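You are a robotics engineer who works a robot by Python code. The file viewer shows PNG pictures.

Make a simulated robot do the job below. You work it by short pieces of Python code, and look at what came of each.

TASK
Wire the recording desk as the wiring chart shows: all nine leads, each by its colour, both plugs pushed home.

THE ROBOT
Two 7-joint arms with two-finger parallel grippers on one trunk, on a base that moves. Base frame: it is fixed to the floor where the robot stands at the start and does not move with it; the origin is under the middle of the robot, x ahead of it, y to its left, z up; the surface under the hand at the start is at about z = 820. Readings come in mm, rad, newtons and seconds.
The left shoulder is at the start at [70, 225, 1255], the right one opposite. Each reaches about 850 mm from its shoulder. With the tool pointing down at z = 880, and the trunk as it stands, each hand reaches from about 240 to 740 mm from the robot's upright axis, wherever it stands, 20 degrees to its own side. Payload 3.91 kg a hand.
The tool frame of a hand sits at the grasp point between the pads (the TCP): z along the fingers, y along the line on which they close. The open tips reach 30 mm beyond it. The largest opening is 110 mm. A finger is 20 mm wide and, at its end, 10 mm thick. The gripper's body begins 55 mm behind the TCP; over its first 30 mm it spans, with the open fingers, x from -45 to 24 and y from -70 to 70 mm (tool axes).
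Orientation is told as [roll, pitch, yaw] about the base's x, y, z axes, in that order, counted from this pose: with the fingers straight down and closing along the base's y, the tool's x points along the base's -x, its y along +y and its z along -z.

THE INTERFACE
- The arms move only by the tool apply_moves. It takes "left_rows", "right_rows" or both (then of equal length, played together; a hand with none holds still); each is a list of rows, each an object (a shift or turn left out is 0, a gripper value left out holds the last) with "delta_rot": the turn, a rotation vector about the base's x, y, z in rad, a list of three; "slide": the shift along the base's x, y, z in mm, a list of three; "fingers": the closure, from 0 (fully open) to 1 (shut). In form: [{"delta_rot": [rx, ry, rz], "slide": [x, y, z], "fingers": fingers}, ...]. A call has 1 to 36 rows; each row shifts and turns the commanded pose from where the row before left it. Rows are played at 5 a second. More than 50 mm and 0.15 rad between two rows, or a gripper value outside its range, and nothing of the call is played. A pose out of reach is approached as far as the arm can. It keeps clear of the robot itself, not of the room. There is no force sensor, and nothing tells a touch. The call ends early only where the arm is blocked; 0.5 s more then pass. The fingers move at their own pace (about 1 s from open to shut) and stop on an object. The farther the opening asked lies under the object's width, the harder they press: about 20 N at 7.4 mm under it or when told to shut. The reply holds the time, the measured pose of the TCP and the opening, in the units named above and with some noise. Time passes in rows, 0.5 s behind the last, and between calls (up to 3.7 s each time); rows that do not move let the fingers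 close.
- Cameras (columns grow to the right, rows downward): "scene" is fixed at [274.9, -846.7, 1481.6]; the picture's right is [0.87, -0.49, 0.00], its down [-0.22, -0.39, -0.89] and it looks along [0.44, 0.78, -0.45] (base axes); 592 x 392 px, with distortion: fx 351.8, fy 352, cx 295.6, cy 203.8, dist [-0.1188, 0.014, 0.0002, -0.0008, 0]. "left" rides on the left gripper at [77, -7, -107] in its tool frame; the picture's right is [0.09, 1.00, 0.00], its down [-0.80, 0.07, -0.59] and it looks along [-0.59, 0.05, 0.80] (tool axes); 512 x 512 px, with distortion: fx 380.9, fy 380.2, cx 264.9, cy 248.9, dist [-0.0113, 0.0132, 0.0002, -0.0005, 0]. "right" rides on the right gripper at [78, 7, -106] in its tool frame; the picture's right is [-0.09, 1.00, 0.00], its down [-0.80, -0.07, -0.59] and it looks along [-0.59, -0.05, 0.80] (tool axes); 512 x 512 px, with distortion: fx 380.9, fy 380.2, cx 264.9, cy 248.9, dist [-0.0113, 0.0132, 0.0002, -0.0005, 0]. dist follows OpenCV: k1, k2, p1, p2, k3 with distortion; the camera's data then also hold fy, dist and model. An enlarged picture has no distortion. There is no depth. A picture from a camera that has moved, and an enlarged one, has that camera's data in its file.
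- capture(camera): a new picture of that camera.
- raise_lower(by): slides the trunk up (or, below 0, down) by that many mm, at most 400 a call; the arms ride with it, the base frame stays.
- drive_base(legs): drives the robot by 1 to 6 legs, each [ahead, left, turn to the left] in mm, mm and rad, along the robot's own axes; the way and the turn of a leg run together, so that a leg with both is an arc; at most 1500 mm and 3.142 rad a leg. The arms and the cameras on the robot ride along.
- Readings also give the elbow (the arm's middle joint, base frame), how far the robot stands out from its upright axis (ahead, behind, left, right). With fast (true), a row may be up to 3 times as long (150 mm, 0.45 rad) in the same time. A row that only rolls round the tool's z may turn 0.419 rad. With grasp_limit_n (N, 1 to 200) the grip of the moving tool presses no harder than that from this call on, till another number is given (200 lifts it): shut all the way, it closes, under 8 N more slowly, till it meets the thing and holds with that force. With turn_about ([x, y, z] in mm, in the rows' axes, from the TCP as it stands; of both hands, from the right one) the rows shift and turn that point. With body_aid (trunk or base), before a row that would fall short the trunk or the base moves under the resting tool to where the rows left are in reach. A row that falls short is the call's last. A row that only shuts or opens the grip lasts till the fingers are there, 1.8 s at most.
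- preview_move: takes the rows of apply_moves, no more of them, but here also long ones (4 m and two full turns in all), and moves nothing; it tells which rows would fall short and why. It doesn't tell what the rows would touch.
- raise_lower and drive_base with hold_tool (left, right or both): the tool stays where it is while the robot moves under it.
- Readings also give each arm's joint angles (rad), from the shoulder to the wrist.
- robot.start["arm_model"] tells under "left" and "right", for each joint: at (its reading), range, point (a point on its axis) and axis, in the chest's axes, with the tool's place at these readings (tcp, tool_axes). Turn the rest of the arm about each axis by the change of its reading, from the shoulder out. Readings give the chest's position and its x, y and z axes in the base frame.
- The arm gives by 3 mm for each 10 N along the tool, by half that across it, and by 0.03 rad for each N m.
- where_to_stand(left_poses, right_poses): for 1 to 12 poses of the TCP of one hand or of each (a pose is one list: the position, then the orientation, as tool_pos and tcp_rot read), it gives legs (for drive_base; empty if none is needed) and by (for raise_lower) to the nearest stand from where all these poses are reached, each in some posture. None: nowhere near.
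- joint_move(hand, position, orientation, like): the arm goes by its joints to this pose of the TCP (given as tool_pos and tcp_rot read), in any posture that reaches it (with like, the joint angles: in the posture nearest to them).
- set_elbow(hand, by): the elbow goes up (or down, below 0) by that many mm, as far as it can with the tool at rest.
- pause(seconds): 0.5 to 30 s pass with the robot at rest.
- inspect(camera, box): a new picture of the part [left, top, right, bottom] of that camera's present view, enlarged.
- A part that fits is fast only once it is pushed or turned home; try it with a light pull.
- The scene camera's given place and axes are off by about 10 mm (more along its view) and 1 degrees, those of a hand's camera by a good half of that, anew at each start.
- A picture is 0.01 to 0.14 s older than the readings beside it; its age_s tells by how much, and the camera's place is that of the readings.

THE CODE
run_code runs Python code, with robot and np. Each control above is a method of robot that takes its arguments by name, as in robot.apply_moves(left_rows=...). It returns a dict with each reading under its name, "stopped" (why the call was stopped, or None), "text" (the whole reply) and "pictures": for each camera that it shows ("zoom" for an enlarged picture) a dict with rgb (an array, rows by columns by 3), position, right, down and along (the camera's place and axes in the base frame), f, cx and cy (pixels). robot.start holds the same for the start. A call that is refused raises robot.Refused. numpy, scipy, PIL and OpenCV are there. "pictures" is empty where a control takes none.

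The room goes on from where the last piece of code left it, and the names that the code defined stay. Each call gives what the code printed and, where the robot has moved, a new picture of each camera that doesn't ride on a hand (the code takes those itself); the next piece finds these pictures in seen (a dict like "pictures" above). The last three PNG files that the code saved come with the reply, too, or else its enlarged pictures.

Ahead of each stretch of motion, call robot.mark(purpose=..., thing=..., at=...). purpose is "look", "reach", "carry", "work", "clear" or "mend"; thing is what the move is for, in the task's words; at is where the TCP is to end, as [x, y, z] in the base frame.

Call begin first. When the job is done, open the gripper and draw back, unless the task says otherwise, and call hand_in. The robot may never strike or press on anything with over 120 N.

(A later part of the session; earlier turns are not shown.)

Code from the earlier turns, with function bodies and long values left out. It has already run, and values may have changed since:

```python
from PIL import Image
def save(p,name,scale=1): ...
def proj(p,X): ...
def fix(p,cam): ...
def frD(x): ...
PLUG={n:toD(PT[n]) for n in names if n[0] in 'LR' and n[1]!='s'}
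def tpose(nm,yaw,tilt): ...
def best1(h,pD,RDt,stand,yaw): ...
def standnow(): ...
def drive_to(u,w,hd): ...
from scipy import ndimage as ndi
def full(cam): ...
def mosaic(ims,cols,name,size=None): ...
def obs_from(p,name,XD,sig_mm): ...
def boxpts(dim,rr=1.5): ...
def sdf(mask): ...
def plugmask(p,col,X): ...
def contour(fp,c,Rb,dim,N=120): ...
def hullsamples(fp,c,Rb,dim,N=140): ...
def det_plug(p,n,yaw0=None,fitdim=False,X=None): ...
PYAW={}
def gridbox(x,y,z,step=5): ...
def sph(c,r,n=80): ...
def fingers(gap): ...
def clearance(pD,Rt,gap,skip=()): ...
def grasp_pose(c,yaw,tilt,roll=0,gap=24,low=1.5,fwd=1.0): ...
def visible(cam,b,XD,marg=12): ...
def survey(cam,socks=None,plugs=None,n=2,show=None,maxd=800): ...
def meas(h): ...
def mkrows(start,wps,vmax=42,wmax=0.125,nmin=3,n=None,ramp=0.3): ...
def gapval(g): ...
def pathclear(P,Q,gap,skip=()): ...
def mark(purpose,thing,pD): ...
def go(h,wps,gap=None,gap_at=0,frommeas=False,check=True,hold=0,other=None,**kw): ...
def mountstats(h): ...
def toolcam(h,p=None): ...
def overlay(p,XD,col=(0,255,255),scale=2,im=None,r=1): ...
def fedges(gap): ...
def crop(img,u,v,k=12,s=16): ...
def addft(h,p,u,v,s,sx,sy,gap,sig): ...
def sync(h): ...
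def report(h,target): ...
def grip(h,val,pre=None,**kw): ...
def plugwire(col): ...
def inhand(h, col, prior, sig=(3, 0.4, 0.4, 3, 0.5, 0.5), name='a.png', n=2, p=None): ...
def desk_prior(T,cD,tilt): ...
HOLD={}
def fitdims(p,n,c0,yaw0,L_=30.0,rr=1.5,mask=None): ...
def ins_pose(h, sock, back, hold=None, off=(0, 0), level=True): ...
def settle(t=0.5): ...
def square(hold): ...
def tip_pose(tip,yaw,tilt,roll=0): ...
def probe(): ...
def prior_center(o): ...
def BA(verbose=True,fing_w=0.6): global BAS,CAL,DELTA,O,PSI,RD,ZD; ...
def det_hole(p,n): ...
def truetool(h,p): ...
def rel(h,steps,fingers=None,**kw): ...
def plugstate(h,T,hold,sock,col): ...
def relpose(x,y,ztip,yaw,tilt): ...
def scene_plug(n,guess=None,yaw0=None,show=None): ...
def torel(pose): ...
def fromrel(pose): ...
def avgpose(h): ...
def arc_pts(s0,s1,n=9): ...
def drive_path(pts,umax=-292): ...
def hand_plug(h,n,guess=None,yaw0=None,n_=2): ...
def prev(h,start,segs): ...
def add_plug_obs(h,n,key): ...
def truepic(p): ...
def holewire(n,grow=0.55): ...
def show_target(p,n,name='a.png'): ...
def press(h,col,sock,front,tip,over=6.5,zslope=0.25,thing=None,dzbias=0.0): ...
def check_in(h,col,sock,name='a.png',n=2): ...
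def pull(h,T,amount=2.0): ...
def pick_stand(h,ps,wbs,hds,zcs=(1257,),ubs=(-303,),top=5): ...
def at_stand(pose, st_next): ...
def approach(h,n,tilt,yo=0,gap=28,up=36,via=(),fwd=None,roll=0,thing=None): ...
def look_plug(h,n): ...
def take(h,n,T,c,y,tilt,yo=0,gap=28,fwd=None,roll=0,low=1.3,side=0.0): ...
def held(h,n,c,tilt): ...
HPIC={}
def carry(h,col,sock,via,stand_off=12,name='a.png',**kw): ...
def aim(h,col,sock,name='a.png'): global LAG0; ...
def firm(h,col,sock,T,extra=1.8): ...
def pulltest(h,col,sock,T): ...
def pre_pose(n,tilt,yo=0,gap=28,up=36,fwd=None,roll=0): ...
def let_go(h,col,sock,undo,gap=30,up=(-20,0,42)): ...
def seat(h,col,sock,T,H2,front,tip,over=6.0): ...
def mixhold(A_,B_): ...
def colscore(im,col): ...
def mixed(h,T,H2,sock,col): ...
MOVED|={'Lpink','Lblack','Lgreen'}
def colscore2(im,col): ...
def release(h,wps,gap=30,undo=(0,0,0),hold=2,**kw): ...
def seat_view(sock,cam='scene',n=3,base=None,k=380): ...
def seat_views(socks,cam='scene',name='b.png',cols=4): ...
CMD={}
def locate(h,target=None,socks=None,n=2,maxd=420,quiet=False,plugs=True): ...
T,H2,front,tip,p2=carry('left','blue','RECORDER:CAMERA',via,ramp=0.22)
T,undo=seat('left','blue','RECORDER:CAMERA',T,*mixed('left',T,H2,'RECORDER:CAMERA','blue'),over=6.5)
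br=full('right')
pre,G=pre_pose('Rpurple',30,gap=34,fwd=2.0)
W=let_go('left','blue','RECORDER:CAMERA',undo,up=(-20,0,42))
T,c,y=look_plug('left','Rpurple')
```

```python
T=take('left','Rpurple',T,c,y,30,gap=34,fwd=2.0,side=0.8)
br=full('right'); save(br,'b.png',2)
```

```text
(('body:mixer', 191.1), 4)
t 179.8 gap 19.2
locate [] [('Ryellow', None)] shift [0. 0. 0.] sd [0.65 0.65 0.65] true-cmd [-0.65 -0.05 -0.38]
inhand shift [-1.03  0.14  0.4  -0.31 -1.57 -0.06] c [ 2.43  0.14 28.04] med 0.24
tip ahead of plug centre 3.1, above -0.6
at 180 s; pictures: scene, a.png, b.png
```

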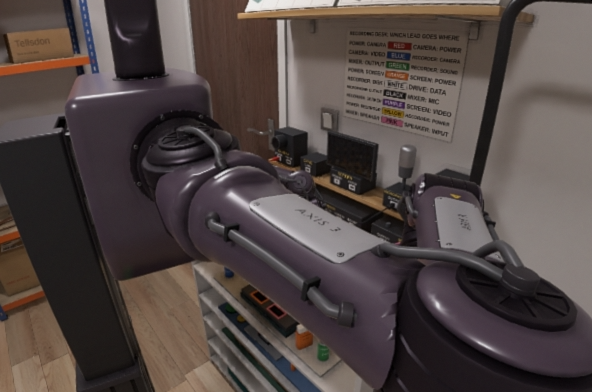

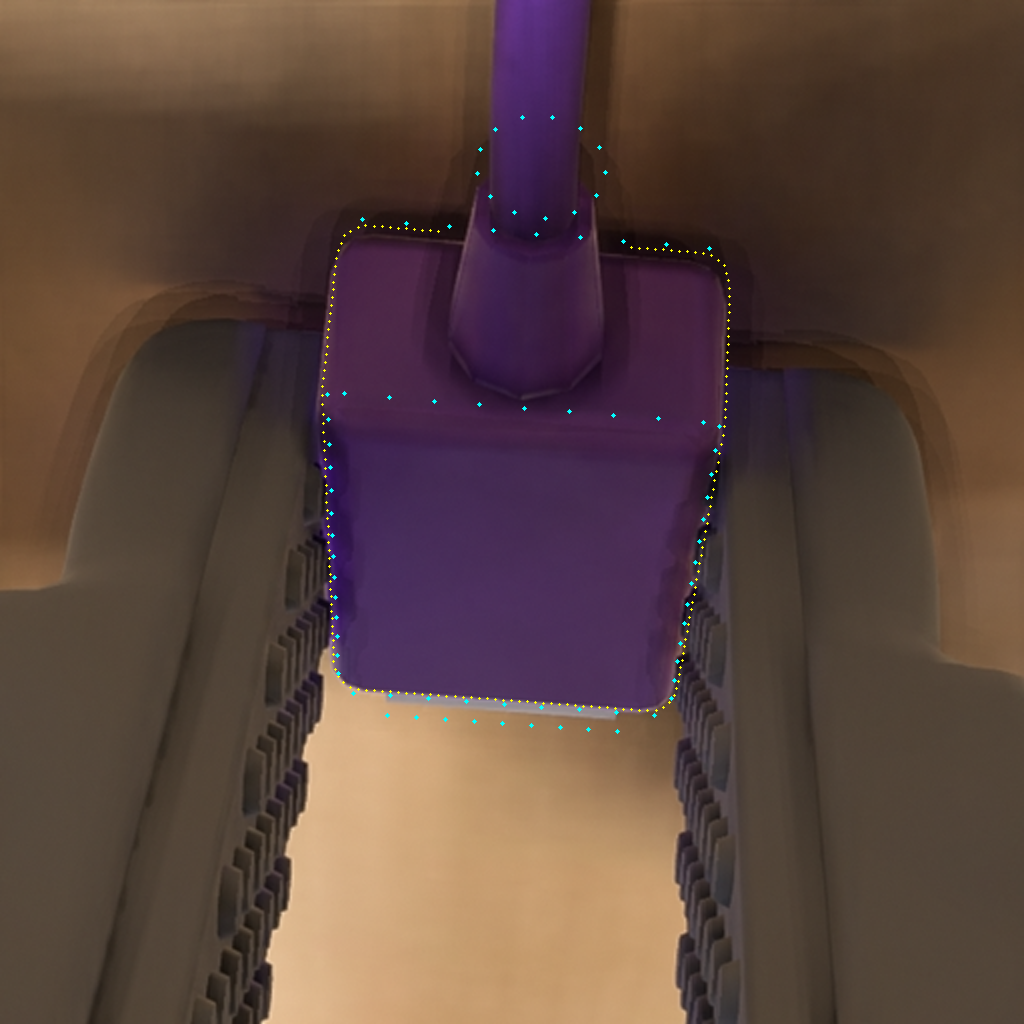

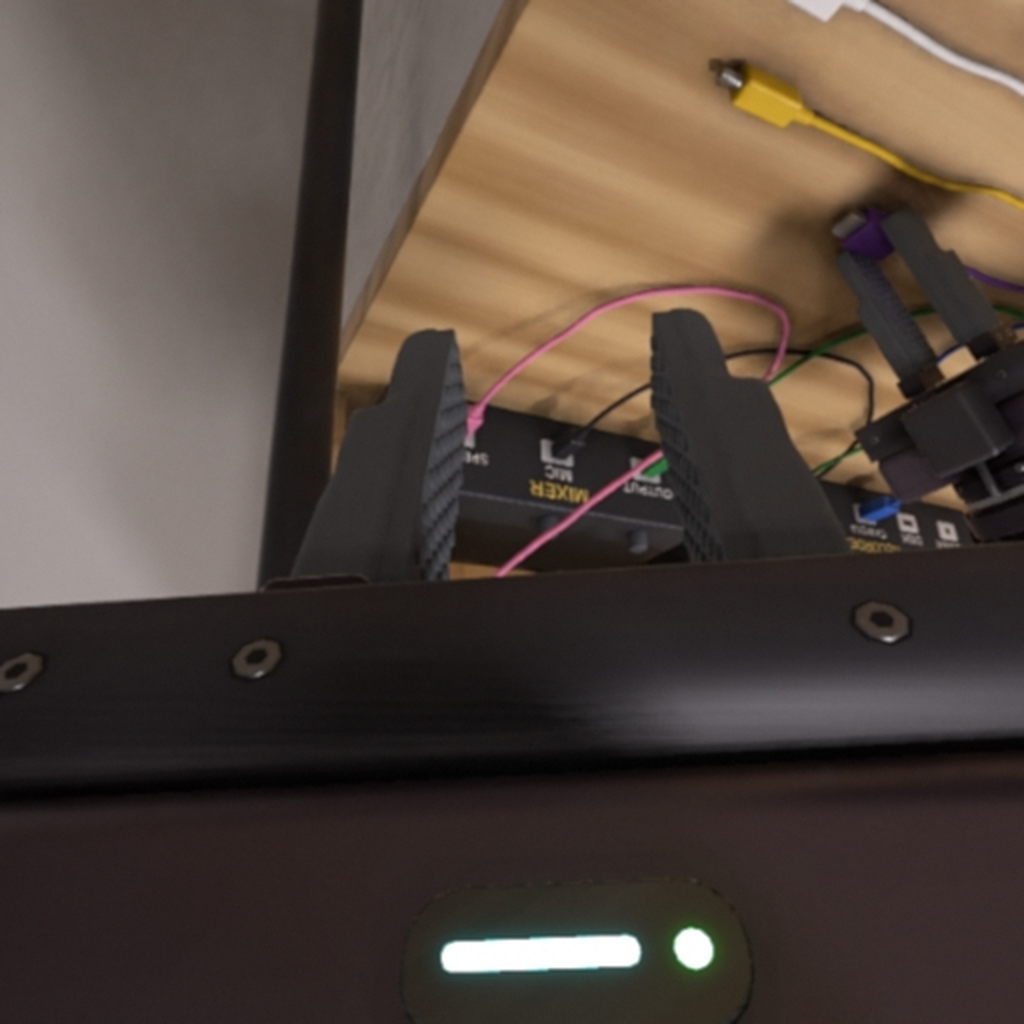

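```python
p=HPIC['left']; im=p['rgb']
for (x_,y_) in [(400,225),(400,232),(400,245),(400,300),(650,240),(650,248),(650,270),(500,600),(310,400),(330,500),(720,500),(500,700),(500,730),(250,345),(530,100)]:
    print((x_,y_),im[y_-2:y_+3,x_-2:x_+3].reshape(-1,3).mean(0).round(0))
_c3=colscore2
def colscore2(im,col):
    if col=='purple':
        f=ndi.gaussian_filter(im.astype(float),(0.7,0.7,0))+1; r,g,b=f[...,0],f[...,1],f[...,2]; return np.minimum(b-1.42*g,r-1.1*g)
    return _c3(im,col)
m=colscore2(im,'purple')>0; o=im.copy(); o[m^ndi.binary_erosion(m)]=(255,255,0); Image.fromarray(o).save('b.png')
```

```text
(400, 225) [51. 41. 46.]
(400, 232) [52. 43. 44.]
(400, 245) [54. 45. 42.]
(400, 300) [66. 54. 45.]
code102:3: RuntimeWarning: Mean of empty slice.
  print((x_,y_),im[y_-2:y_+3,x_-2:x_+3].reshape(-1,3).mean(0).round(0))
numpy/_core/_methods.py:136: RuntimeWarning: invalid value encountered in divide
  ret = um.true_divide(
(650, 240) [nan nan nan]
(650, 248) [nan nan nan]
(650, 270) [nan nan nan]
(500, 600) [nan nan nan]
(310, 400) [164. 128.  92.]
(330, 500) [204. 162. 118.]
(720, 500) [nan nan nan]
(500, 700) [nan nan nan]
(500, 730) [nan nan nan]
(250, 345) [79. 52. 93.]
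(530, 100) [nan nan nan]
at 180 s; pictures: b.png
```

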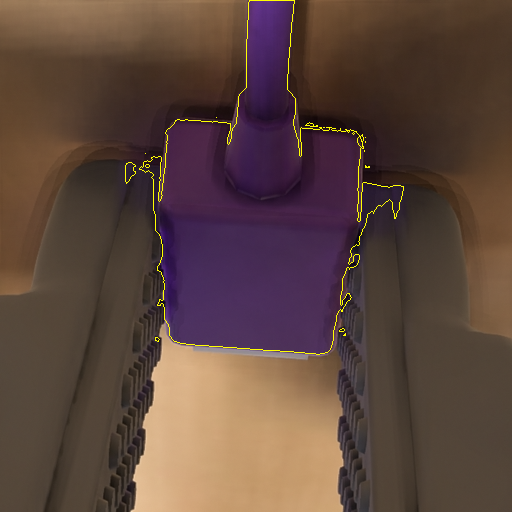

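```python
pri=desk_prior(T,np.array([c[0],c[1],6.0]),30)
Hh,_=inhand('left','purple',pri,sig=(2,.4,.5,3,1.0,.5),p=HPIC['left'],name=None); HOLD['left']=square(Hh)
via=[tip_pose([155,-205,55],-86,30),tip_pose([215,-95,125],-45,30),tip_pose([305,-8,105],-8,30),tip_pose([350,1,48],0,30)]
T,H2,front,tip,p2=carry('left','purple','RECORDER:SCREEN',via,ramp=0.22)
```

```text
inhand shift [ 0.34 -0.11 -0.13 -0.38 -0.2   0.05] c [ 1.51 -0.11 29.19] med 0.08
path (('fing:rec', 25.6), 18) pin max u 388.0 min z 5.9
left 20 rows t 183.9 err [0.39 0.29 1.74] [ 0.1  -0.11  0.07] gap 19.2 q [ 0.71  0.79 -0.96  1.38 -0.77 -0.74  1.78]
locate [('RECORDER:DISK', [-0.2, -0.5]), ('RECORDER:SCREEN', [0.1, 0.8])] [] shift [ 0.68 -0.71 -0.39] sd [0.29 0.22 0.21] true-cmd [0.82 0.43 0.8 ]
inhand shift [ 0.28  0.07  0.   -0.17 -0.22 -0.09] c [ 1.27 -0.03 29.32] med 0.07
front [-19.89   0.55   0.87] pin tip [-10.89   0.55   0.91] yaw -0.0 pitch(up) 0.2 roll -0.1
at 184 s; pictures: scene, a.png
```

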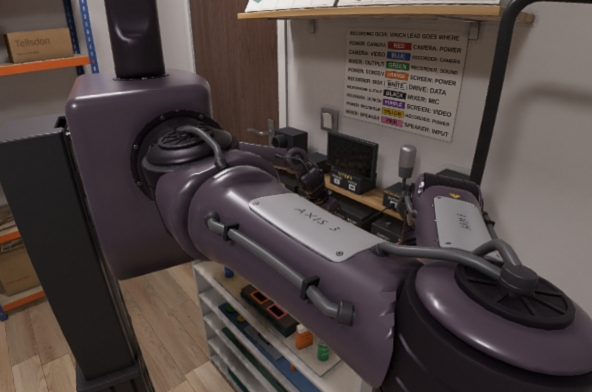

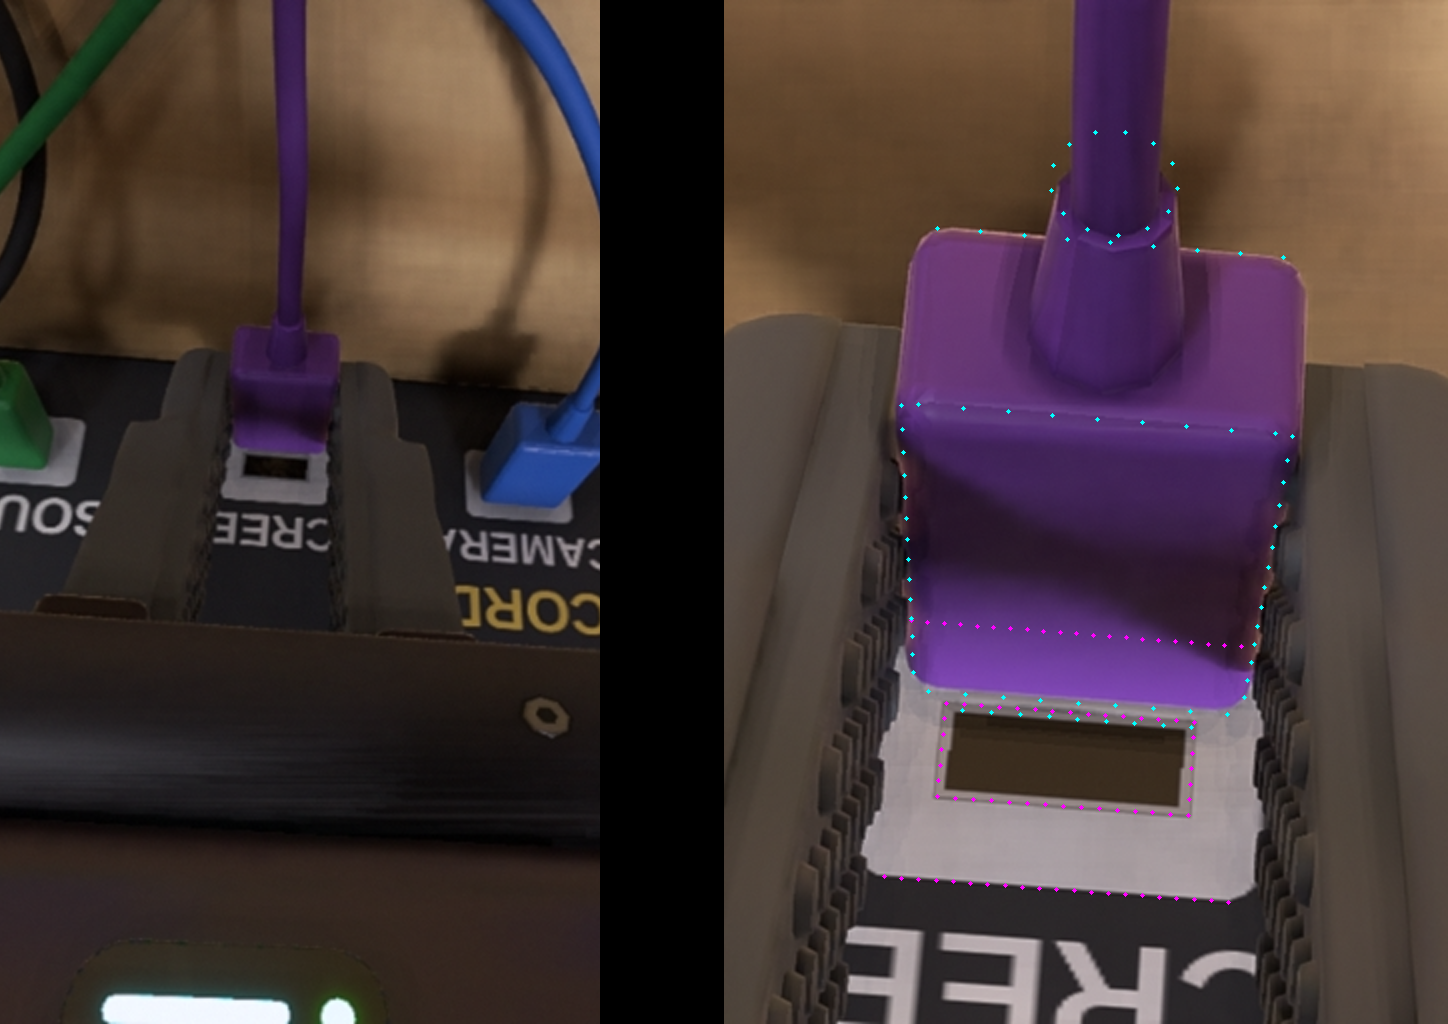

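```python
T,undo=seat('left','purple','RECORDER:SCREEN',T,*mixed('left',T,H2,'RECORDER:SCREEN','purple'),over=6.5)
```

```text
front [-20.03   0.56   0.84] pin tip [-11.03   0.56   0.86] yaw 0.0 pitch(up) 0.1 roll -0.0
t 185.9 gap 19.2 read-cmd [-4.68  0.32  3.12]
locate [] [('RECORDER:SCREEN', None)] shift [0. 0. 0.] sd [0.65 0.65 0.65] true-cmd [-4.73  0.69  2.65]
front [ 0.24  0.33 -0.02] pin tip [ 9.24  0.33 -0.07] yaw -0.0 pitch(up) -0.3 roll 0.3
lag [-5.55  0.26  1.84]
t 186.3 gap 18.7 read-cmd [-6.41  0.2   3.67]
extra press: reading moved [ 0.08 -0.12  0.1 ] seen [-0.38 -0.43  0.43] lag [-7.65 -0.15  2.82]
front [-0.14 -0.11  0.42] pin tip [ 8.86 -0.12  0.34] yaw -0.1 pitch(up) -0.5 roll 0.3
t 187.3 gap 18.7 read-cmd [3.05 0.24 0.47]
pull [-9.65  0.    2.9 ] reading moved [-0.2   0.04 -0.3 ]
after pull seen [ 0.51  0.84 -0.21] lag [ 2.24  0.7  -0.57]
at 187 s; pictures: scene, a.png
```

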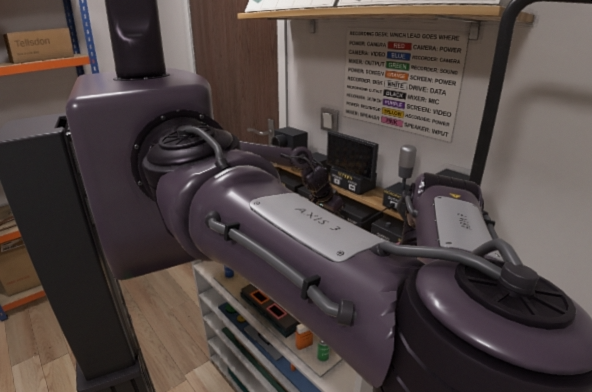

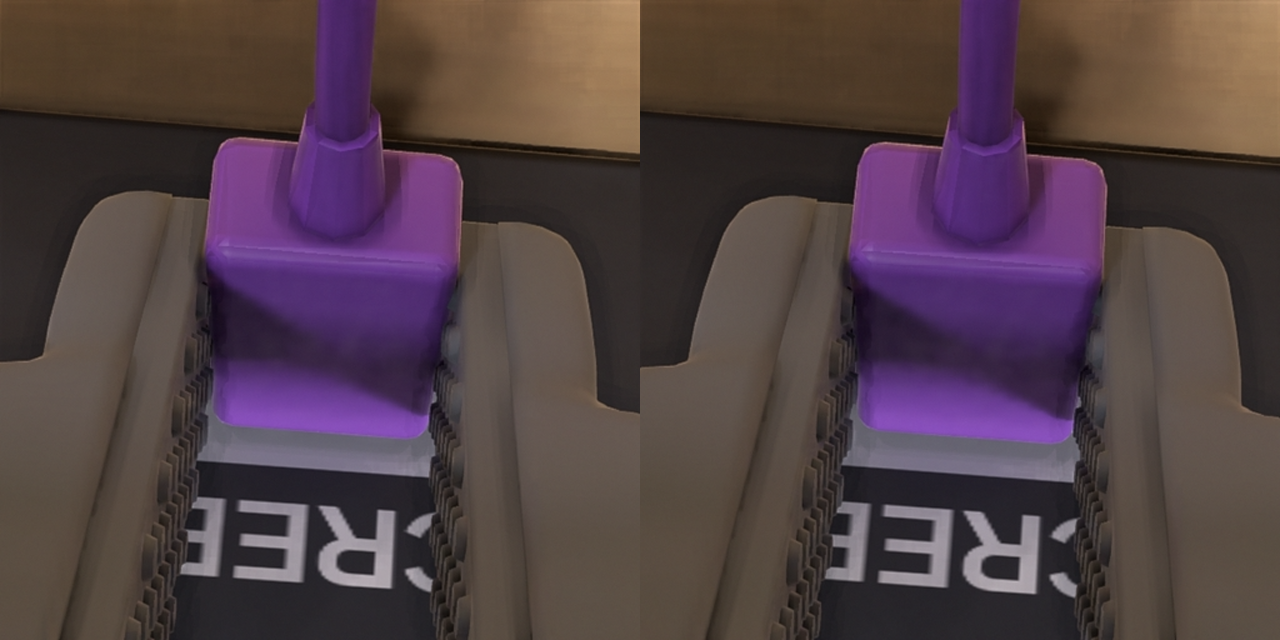

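```python
W=let_go('left','purple','RECORDER:SCREEN',undo,up=(-20,0,42))
PK=relpose(440,220,205,-45,30); print(PK[0])
mark('clear','purple lead, plug in RECORDER:SCREEN',PK[0])
release('left',[W,tip_pose([290,0,140],-20,30),PK],undo=undo,gap=34,ramp=0.25)
bl=full('left'); br=full('right'); save(bl,'a.png',2); save(br,'b.png',2)
```

```text
[164.71 -20.2  230.98]
clear (('fing:rec', 17.0), 0)
left 17 rows t 191.0 err [ 1.59 -0.1   0.66] gap 34.1 q [ 0.64  1.4  -0.71  2.24 -1.07 -0.13  1.48]
at 191 s; pictures: scene, a.png, b.png
```

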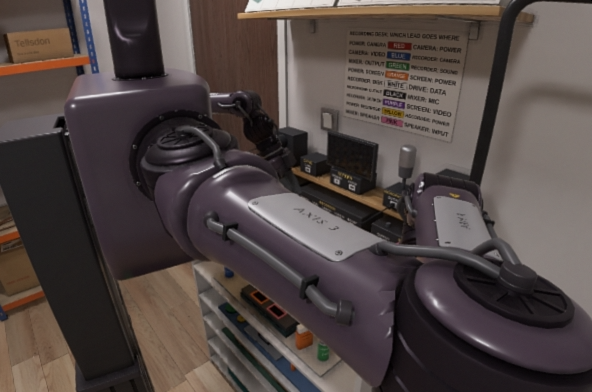

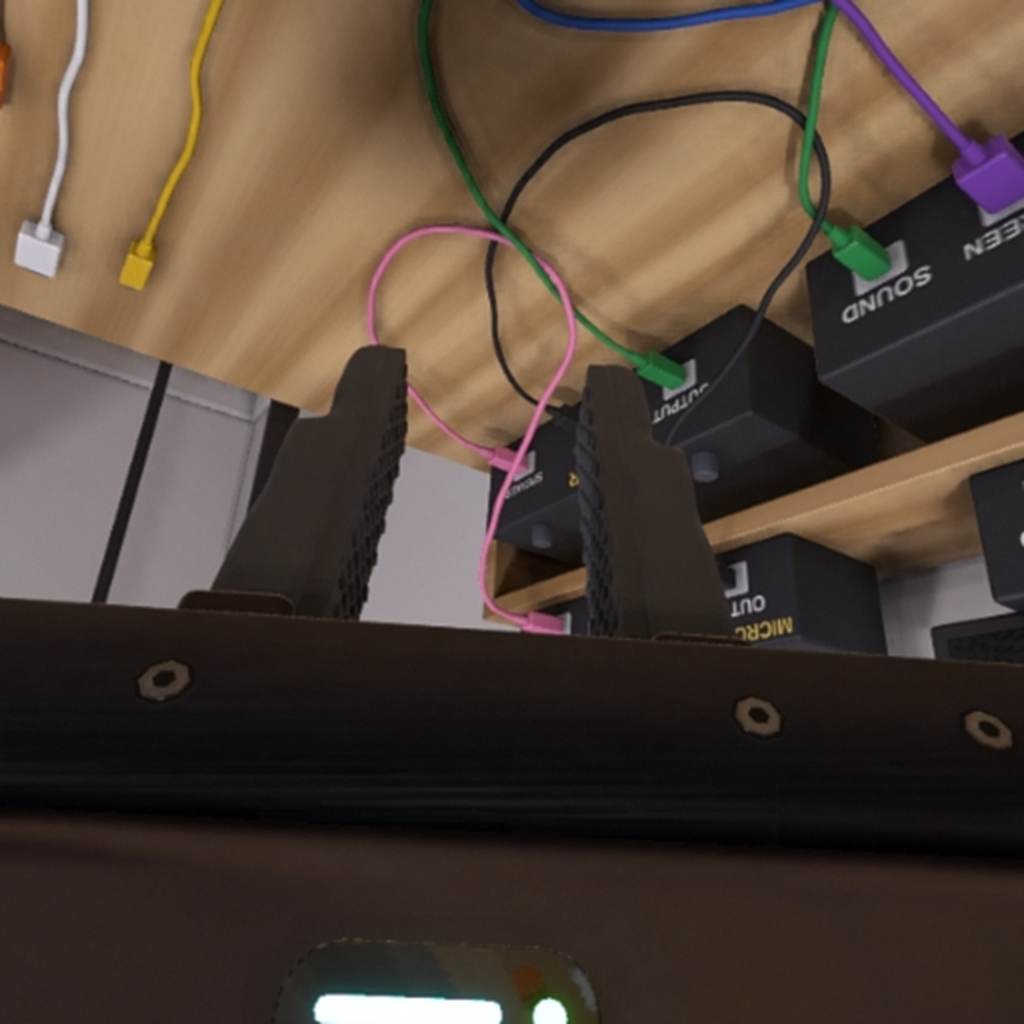

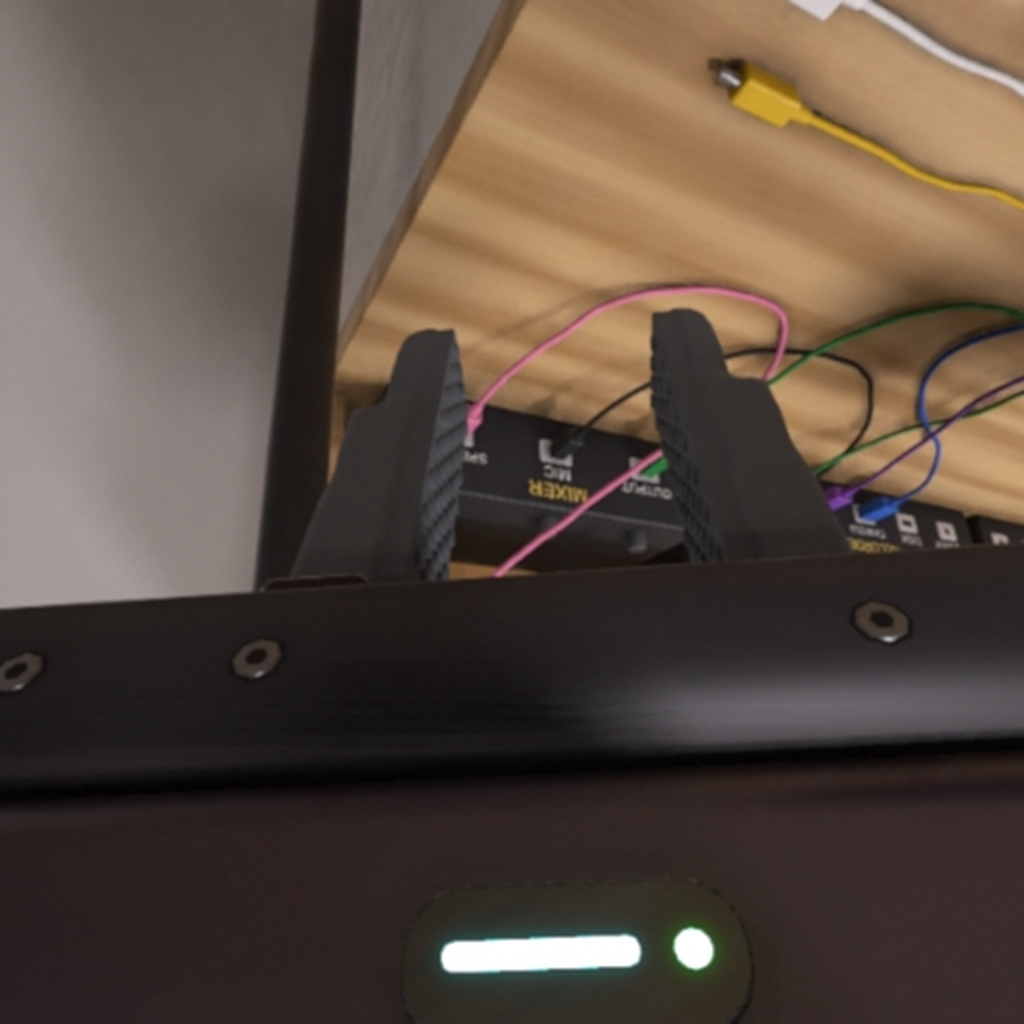

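```python
ps=[('Lpurple',90,30),('SCREEN:VIDEO',0,30),('Lblue',90,44),('CAMERA:VIDEO',0,44)]
pick_stand('right',ps,[150,200,250,300,350],[-12,-6,0,7,14],zcs=(1317,),ubs=(-306,),top=12)
print(PYAW)
```

```text
(0.63, -306, 300, 7, 1317, [0.71, 0.63, 0.77, 0.67])
(0.62, -306, 350, 7, 1317, [0.62, 0.66, 0.8, 0.69])
(0.61, -306, 250, 14, 1317, [0.69, 0.61, 0.66, 0.61])
(0.59, -306, 300, 14, 1317, [0.59, 0.64, 0.66, 0.63])
(0.55, -306, 200, 14, 1317, [0.7, 0.57, 0.69, 0.55])
(0.54, -306, 250, 7, 1317, [0.68, 0.6, 0.78, 0.54])
(0.53, -306, 350, 0, 1317, [0.74, 0.53, 0.75, 0.64])
(0.51, -306, 350, 14, 1317, [0.51, 0.67, 0.69, 0.67])
(0.49, -306, 300, 0, 1317, [0.65, 0.6, 0.77, 0.49])
(0.35, -306, 200, 7, 1317, [0.52, 0.57, 0.81, 0.35])
(0.35, -306, 350, -6, 1317, [0.64, 0.35, 0.62, 0.46])
(0.32, -306, 150, 14, 1317, [0.54, 0.53, 0.74, 0.32])
{'Lred': np.float64(89.02323105813973), 'Lblack': np.float64(90.12470923126347), 'Lpink': np.float64(86.79769666144804), 'Lgreen': np.float64(86.1805354061428), 'Lblue': np.float64(90.02851298902927), 'Lpurple': np.float64(88.57464053974698), 'Lorange': np.float64(90.23348027263121), 'Lwhite': np.float64(90.1286977105521), 'Lyellow': np.float64(90.0350794986619), 'Rorange': np.float64(-89.73203643359324), 'Rwhite': np.float64(-90.0245330315391), 'Ryellow': np.float64(-90.45171467775876), 'Rpurple': np.float64(-88.97373039979439), 'Rblue': np.float64(-89.96541141587255), 'Rgreen': np.float64(-92.93100308577155), 'Rpink': np.float64(-89.76542802626956), 'Rblack': np.float64(-89.92697823645616), 'Rred': np.float64(-91.21934360631761)}
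at 191 s; pictures: none, as the robot has not moved
```

```python
mark('reach','purple lead, left plug',grasp_pose(PLUG['Lpurple'],88.6,30,0,gap=34,low=1.3,fwd=2)[0])
drive_path([(-335,70,-3),(-306,290,7)])
bl=full('left'); br=full('right'); save(bl,'a.png',2); save(br,'b.png',2)
z=robot.inspect(camera='scene',box=[190,150,460,329])['pictures']['zoom']; save(z,'c.png',2)
```

```text
stand [-301.09  285.38    6.55 1317.7 ] t 194.6
left kept-avg [ 3.14 -7.98  0.63]
right kept-avg [ 2.17 -7.87 -0.83]
at 195 s; pictures: scene, a.png, b.png, c.png
```

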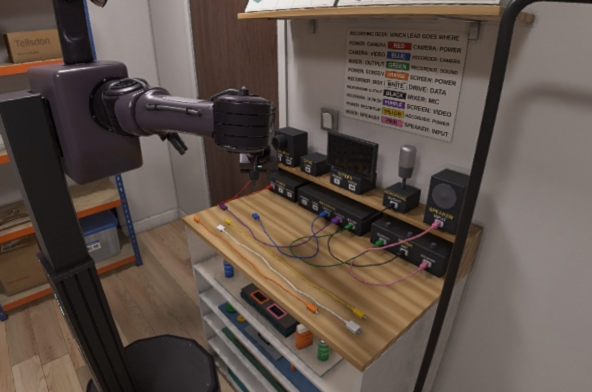

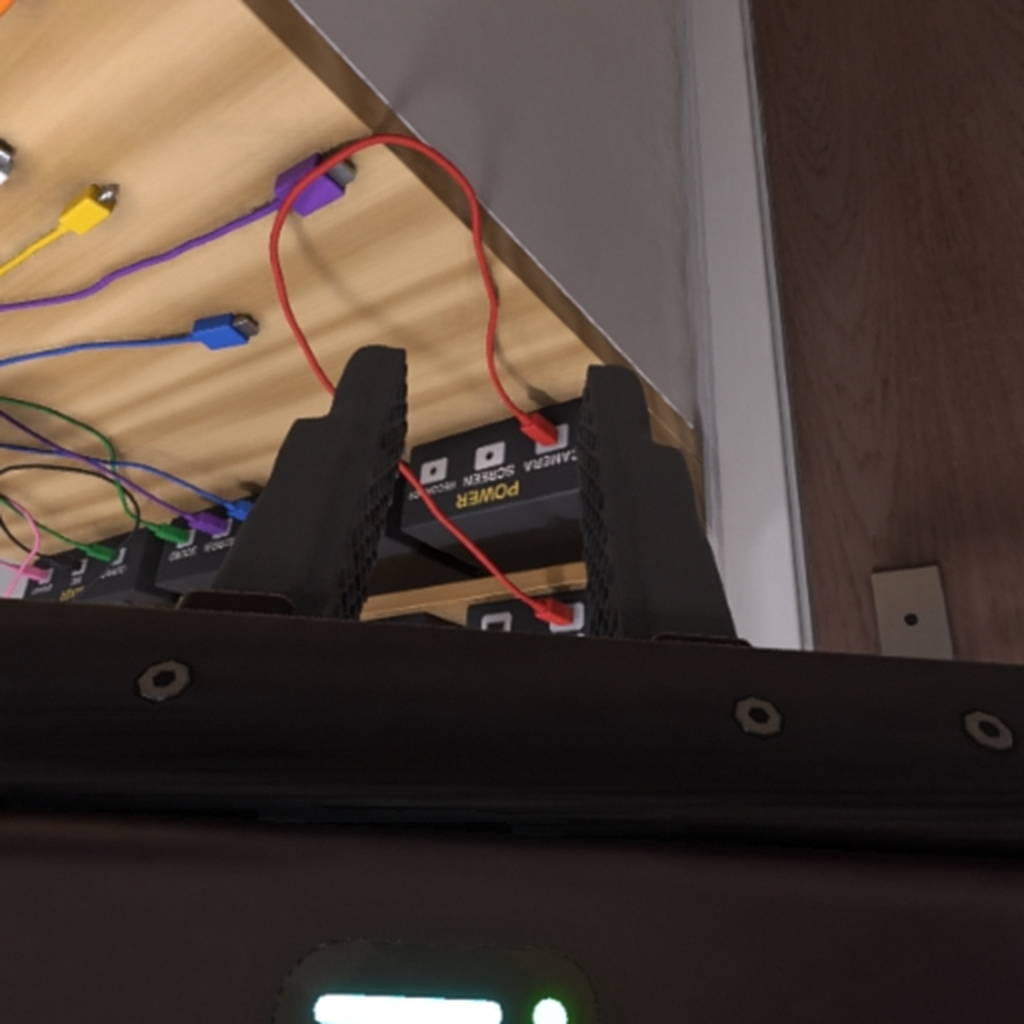

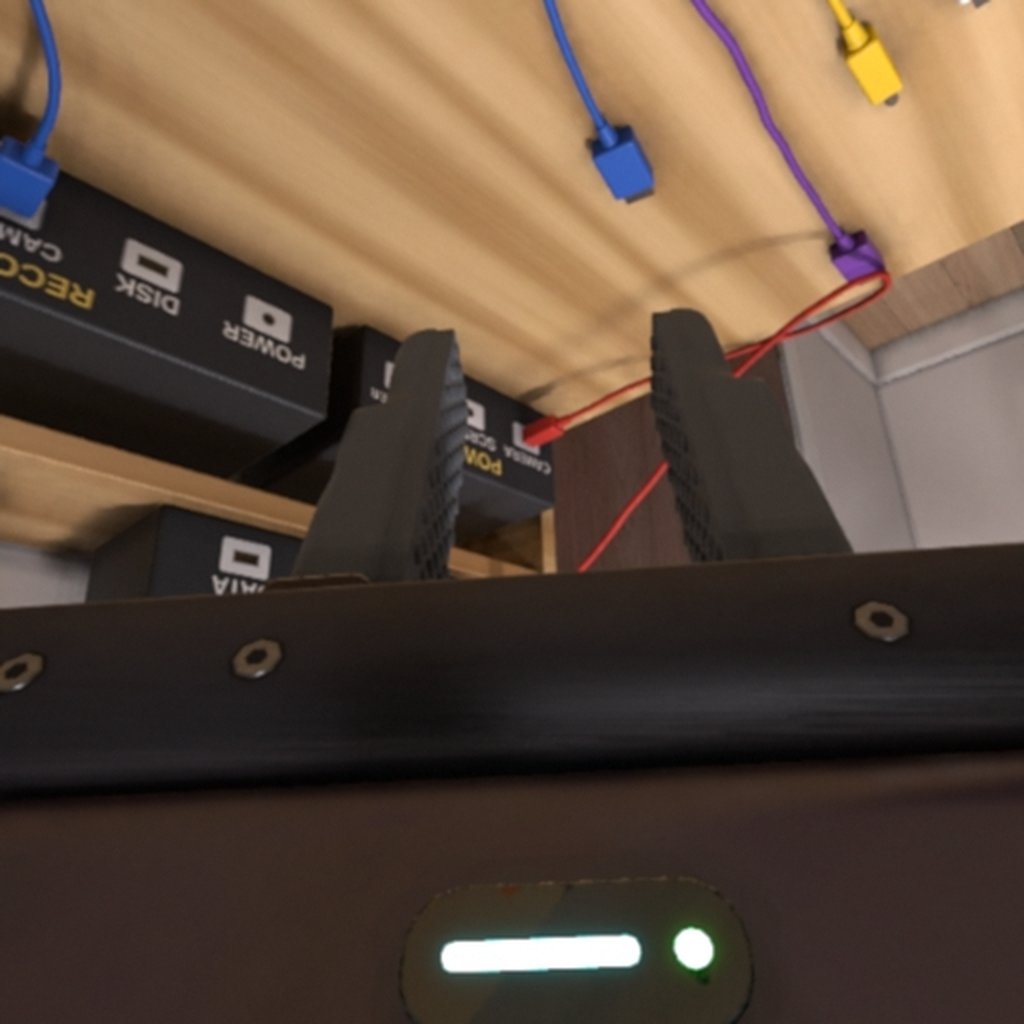

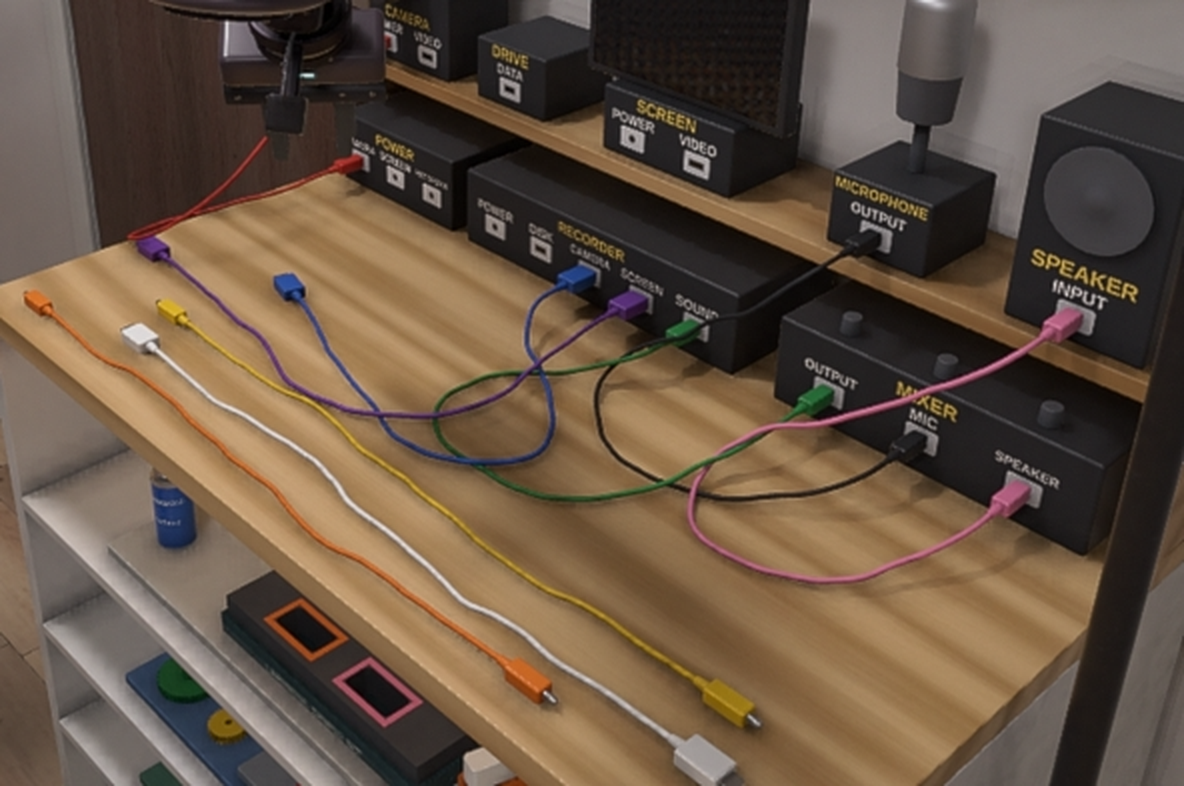

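```python
MOVED.update(['Lblue','Lpurple'])
for h in ('left','right'):
    T_,b_=locate(h,maxd=600)
c_,y_,im1,q_=hand_plug('right','Lpurple'); c2_,y2_,im2,q_=hand_plug('right','Lblue')
def redmask(im):
    f=im.astype(float)+1; return (f[...,0]>2.2*f[...,1])&(f[...,0]>2.0*f[...,2])&(f[...,0]>70)
def curve_tri(pA,hA,pB,hB,mask,step=6,pC=None):
    fa=fix(pA,hA); fb=fix(pB,hB); mA=mask(pA['rgb']); mB=mask(pB['rgb']); DB=ndi.distance_transform_edt(~mB)
    return fa,fb,mA,mB,DB
fa,fb,mA,mB,DB=curve_tri(bl,'left',br,'right',redmask)
sc=robot.inspect(camera='scene',box=[200,160,300,226])['pictures']['zoom']; fs=fix(sc,'scene'); mS=redmask(sc['rgb']); DS=ndi.distance_transform_edt(~mS); DA=ndi.distance_transform_edt(~mA)
U,Wv,Z=np.meshgrid(np.arange(100,400,2.),np.arange(330,500,2.),np.arange(2,160,2.),indexing='ij'); X=np.c_[U.ravel(),Wv.ravel(),Z.ravel()]; XB=frD(X)
def dd(f,D):
    uv=proj(f,XB); return ndi.map_coordinates(D,uv[:,::-1].T,order=1,mode='constant',cval=99)
ok=(dd(fa,DA)<1.5)&(dd(fb,DB)<1.5)&(dd(fs,DS)<7)
P_=X[ok]; print(len(P_))
for u0 in range(110,300,15):
    s=P_[(P_[:,0]>=u0)&(P_[:,0]<u0+15)]
    if len(s): 
        lab=np.round(s[:,1]/25); print(u0,[s[lab==l].mean(0).round(0).tolist() for l in np.unique(lab)])
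mosaic([im1,im2],2,'a.png'); save(sc,'b.png',2)
```

```text
locate [('POWER:SCREEN', [0.1, -0.1])] [] shift [ 0.08  0.24 -0.17] sd [0.54 0.5  0.46] true-cmd [ 0.09  0.27 -0.19]
locate [('RECORDER:POWER', [-0.1, 0.2]), ('RECORDER:DISK', [-0.2, 0.3]), ('DRIVE:DATA', [0.3, -0.8])] [('POWER:SCREEN', None), ('POWER:RECORDER', None)] shift [ 0.23  0.27 -0.58] sd [0.39 0.32 0.37] true-cmd [ 0.21  0.27 -0.61]
Lpurple [164.14 392.6    6.  ] was [164.09 393.4    6.02] 88.7 med 0.16
Lblue [216.14 250.64   6.  ] was [211.06 225.31   6.06] 75.2 med 0.1
2769
140 [[154.0, 386.0, 32.0], [153.0, 398.0, 23.0], [154.0, 414.0, 12.0]]
155 [[161.0, 378.0, 35.0], [157.0, 401.0, 17.0], [159.0, 423.0, 6.0], [165.0, 439.0, 2.0]]
170 [[181.0, 361.0, 45.0], [174.0, 368.0, 43.0]]
185 [[192.0, 358.0, 53.0], [188.0, 364.0, 54.0]]
200 [[208.0, 353.0, 60.0]]
215 [[220.0, 350.0, 65.0], [227.0, 441.0, 2.0]]
230 [[241.0, 435.0, 5.0], [236.0, 439.0, 4.0]]
245 [[252.0, 432.0, 10.0], [247.0, 438.0, 11.0]]
260 [[261.0, 428.0, 10.0]]
275 [[279.0, 361.0, 98.0], [280.0, 364.0, 98.0]]
290 [[304.0, 394.0, 19.0]]
at 195 s; pictures: a.png, b.png
```

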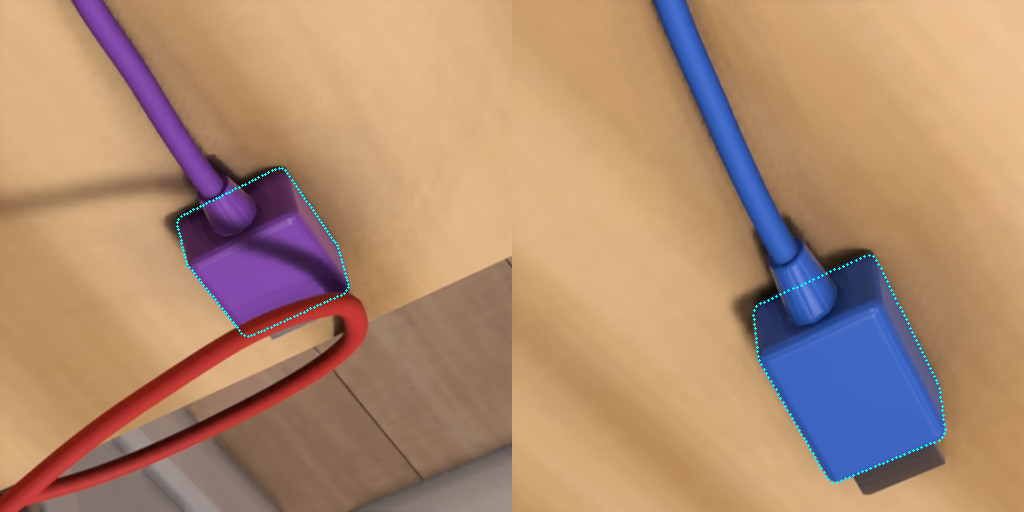

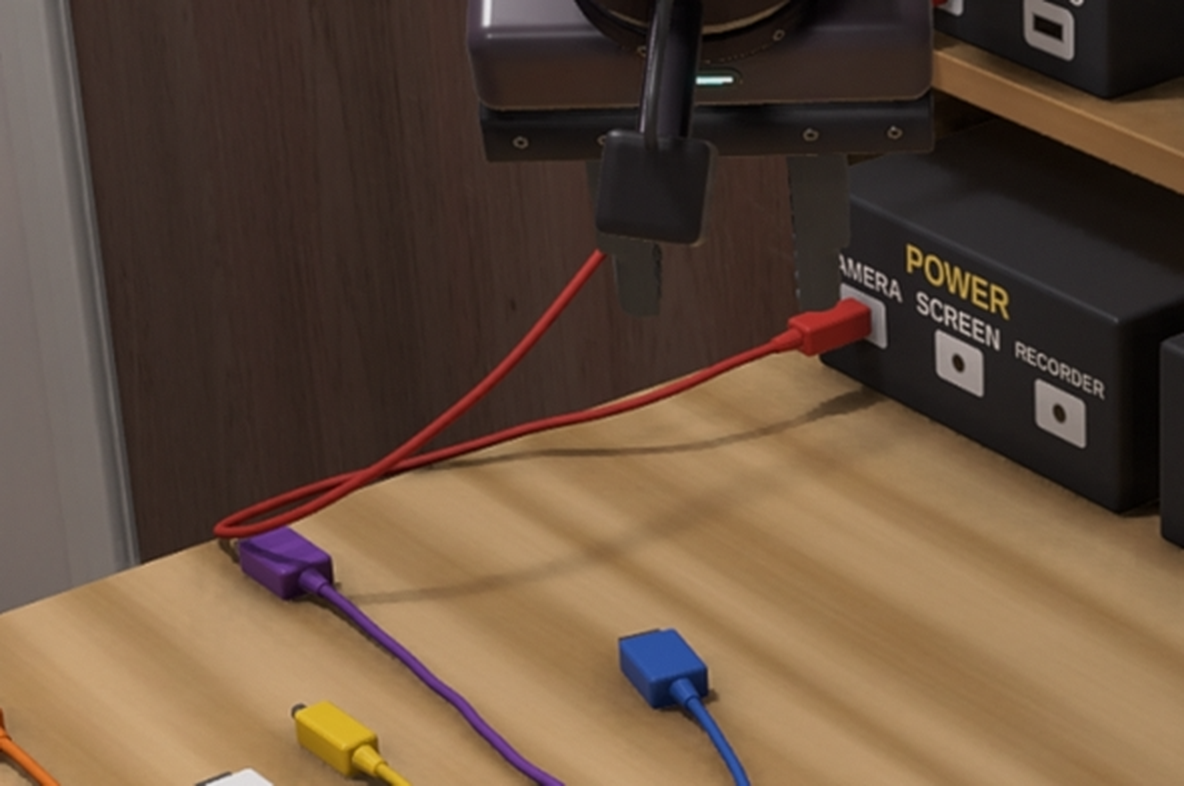

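```python
PLUG['Lpurple']=np.array([164.1,393.0,6]); PYAW['Lpurple']=88.7; PLUG['Lblue']=c2_.copy(); PYAW['Lblue']=y2_
st=tuple(standnow())
for nm,yaw,tilt in [('Lpurple',88.7,44),('Lpurple',88.7,38),('SCREEN:VIDEO',0,44),('SCREEN:VIDEO',0,38),('Lblue',75,44),('CAMERA:VIDEO',0,44)]:
    print(nm,tilt,best1('right',*tpose(nm,yaw,tilt),st,yaw))
G=grasp_pose(PLUG['Lpurple'],88.7,44,0,gap=34,low=1.3,fwd=1.5); ax=np.array([np.cos(np.radians(88.7)),np.sin(np.radians(88.7)),0])
pre=(G[0]-52*ax+[0,0,13],G[1]); print(G[0],G[0]+30*G[1][:,2],pre[0],CMD['right'][0])
print(clearance(*G,34)[:4]); print(clearance(*pre,34)[:4])
via=[tip_pose([162,265,75],82,42)]
rows,P,Q=mkrows(CMD['right'],via+[pre]); print(P.round(0)); print(robot.preview_move(right_rows=rows)['text'])
```

```text
Lpurple 44 (np.float64(0.7036953312122857), array([ 1.02,  0.51, -1.71,  1.41, -0.46,  0.08,  0.87]))
Lpurple 38 (np.float64(0.6995516484320058), array([ 1.07,  0.47, -1.73,  1.41, -0.56,  0.  ,  0.92]))
SCREEN:VIDEO 44 (np.float64(0.6644602732718387), array([ 1.36,  1.06, -1.72,  1.45, -0.51, -0.39,  1.9 ]))
SCREEN:VIDEO 38 (np.float64(0.7430988389412289), array([ 1.41,  1.  , -1.72,  1.37, -0.67, -0.31,  1.95]))
Lblue 44 (np.float64(0.6149431816743013), array([ 1.01,  0.83, -1.72,  1.5 , -0.35,  0.14,  0.91]))
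CAMERA:VIDEO 44 (np.float64(0.6465863581884472), array([ 1.28,  0.25, -1.54,  1.11, -0.8 , -0.8 ,  2.21]))
[163.66 373.67  29.83] [164.13 394.5    8.25] [162.48 321.68  42.83] [150.77 112.34 223.39]
[('fing:desk', 1.3), ('body:desk', 36.1), ('body:power', 181.0), ('body:rec', 196.2)]
[('fing:desk', 14.3), ('body:desk', 49.1), ('body:power', 182.5), ('body:rec', 185.2)]
[[151. 112. 223.]
 [151. 117. 219.]
 [152. 130. 205.]
 [154. 153. 181.]
 [156. 180. 154.]
 [157. 209. 127.]
 [159. 239. 102.]
 [160. 271.  78.]
 [162. 299.  58.]
 [162. 316.  47.]
 [162. 322.  43.]]
every row is in reach
at 195 s; pictures: scene
```

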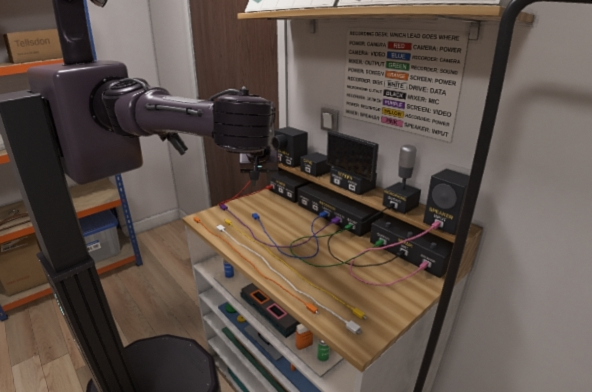

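```python
mark('reach','purple lead, left plug',G[0])
go('right',via+[pre],hold=1)
T,c,y=look_plug('right','Lpurple')
bl=full('left'); save(bl,'b.png',2)
```

```text
right 11 rows t 197.0 err [-1.58  0.07 -0.18] [ 0.18 -0.    0.07] gap 36.0 q [ 1.25  0.64 -2.03  1.57 -0.26  0.16  1.01]
locate [] [('Lyellow', None)] shift [0. 0. 0.] sd [0.65 0.65 0.65] true-cmd [-1.66 -0.58 -1.27]
Lpurple [162.71 391.34   6.  ] was [164.1 393.    6. ] 88.7 med 0.12
at 197 s; pictures: scene, a.png, b.png
```

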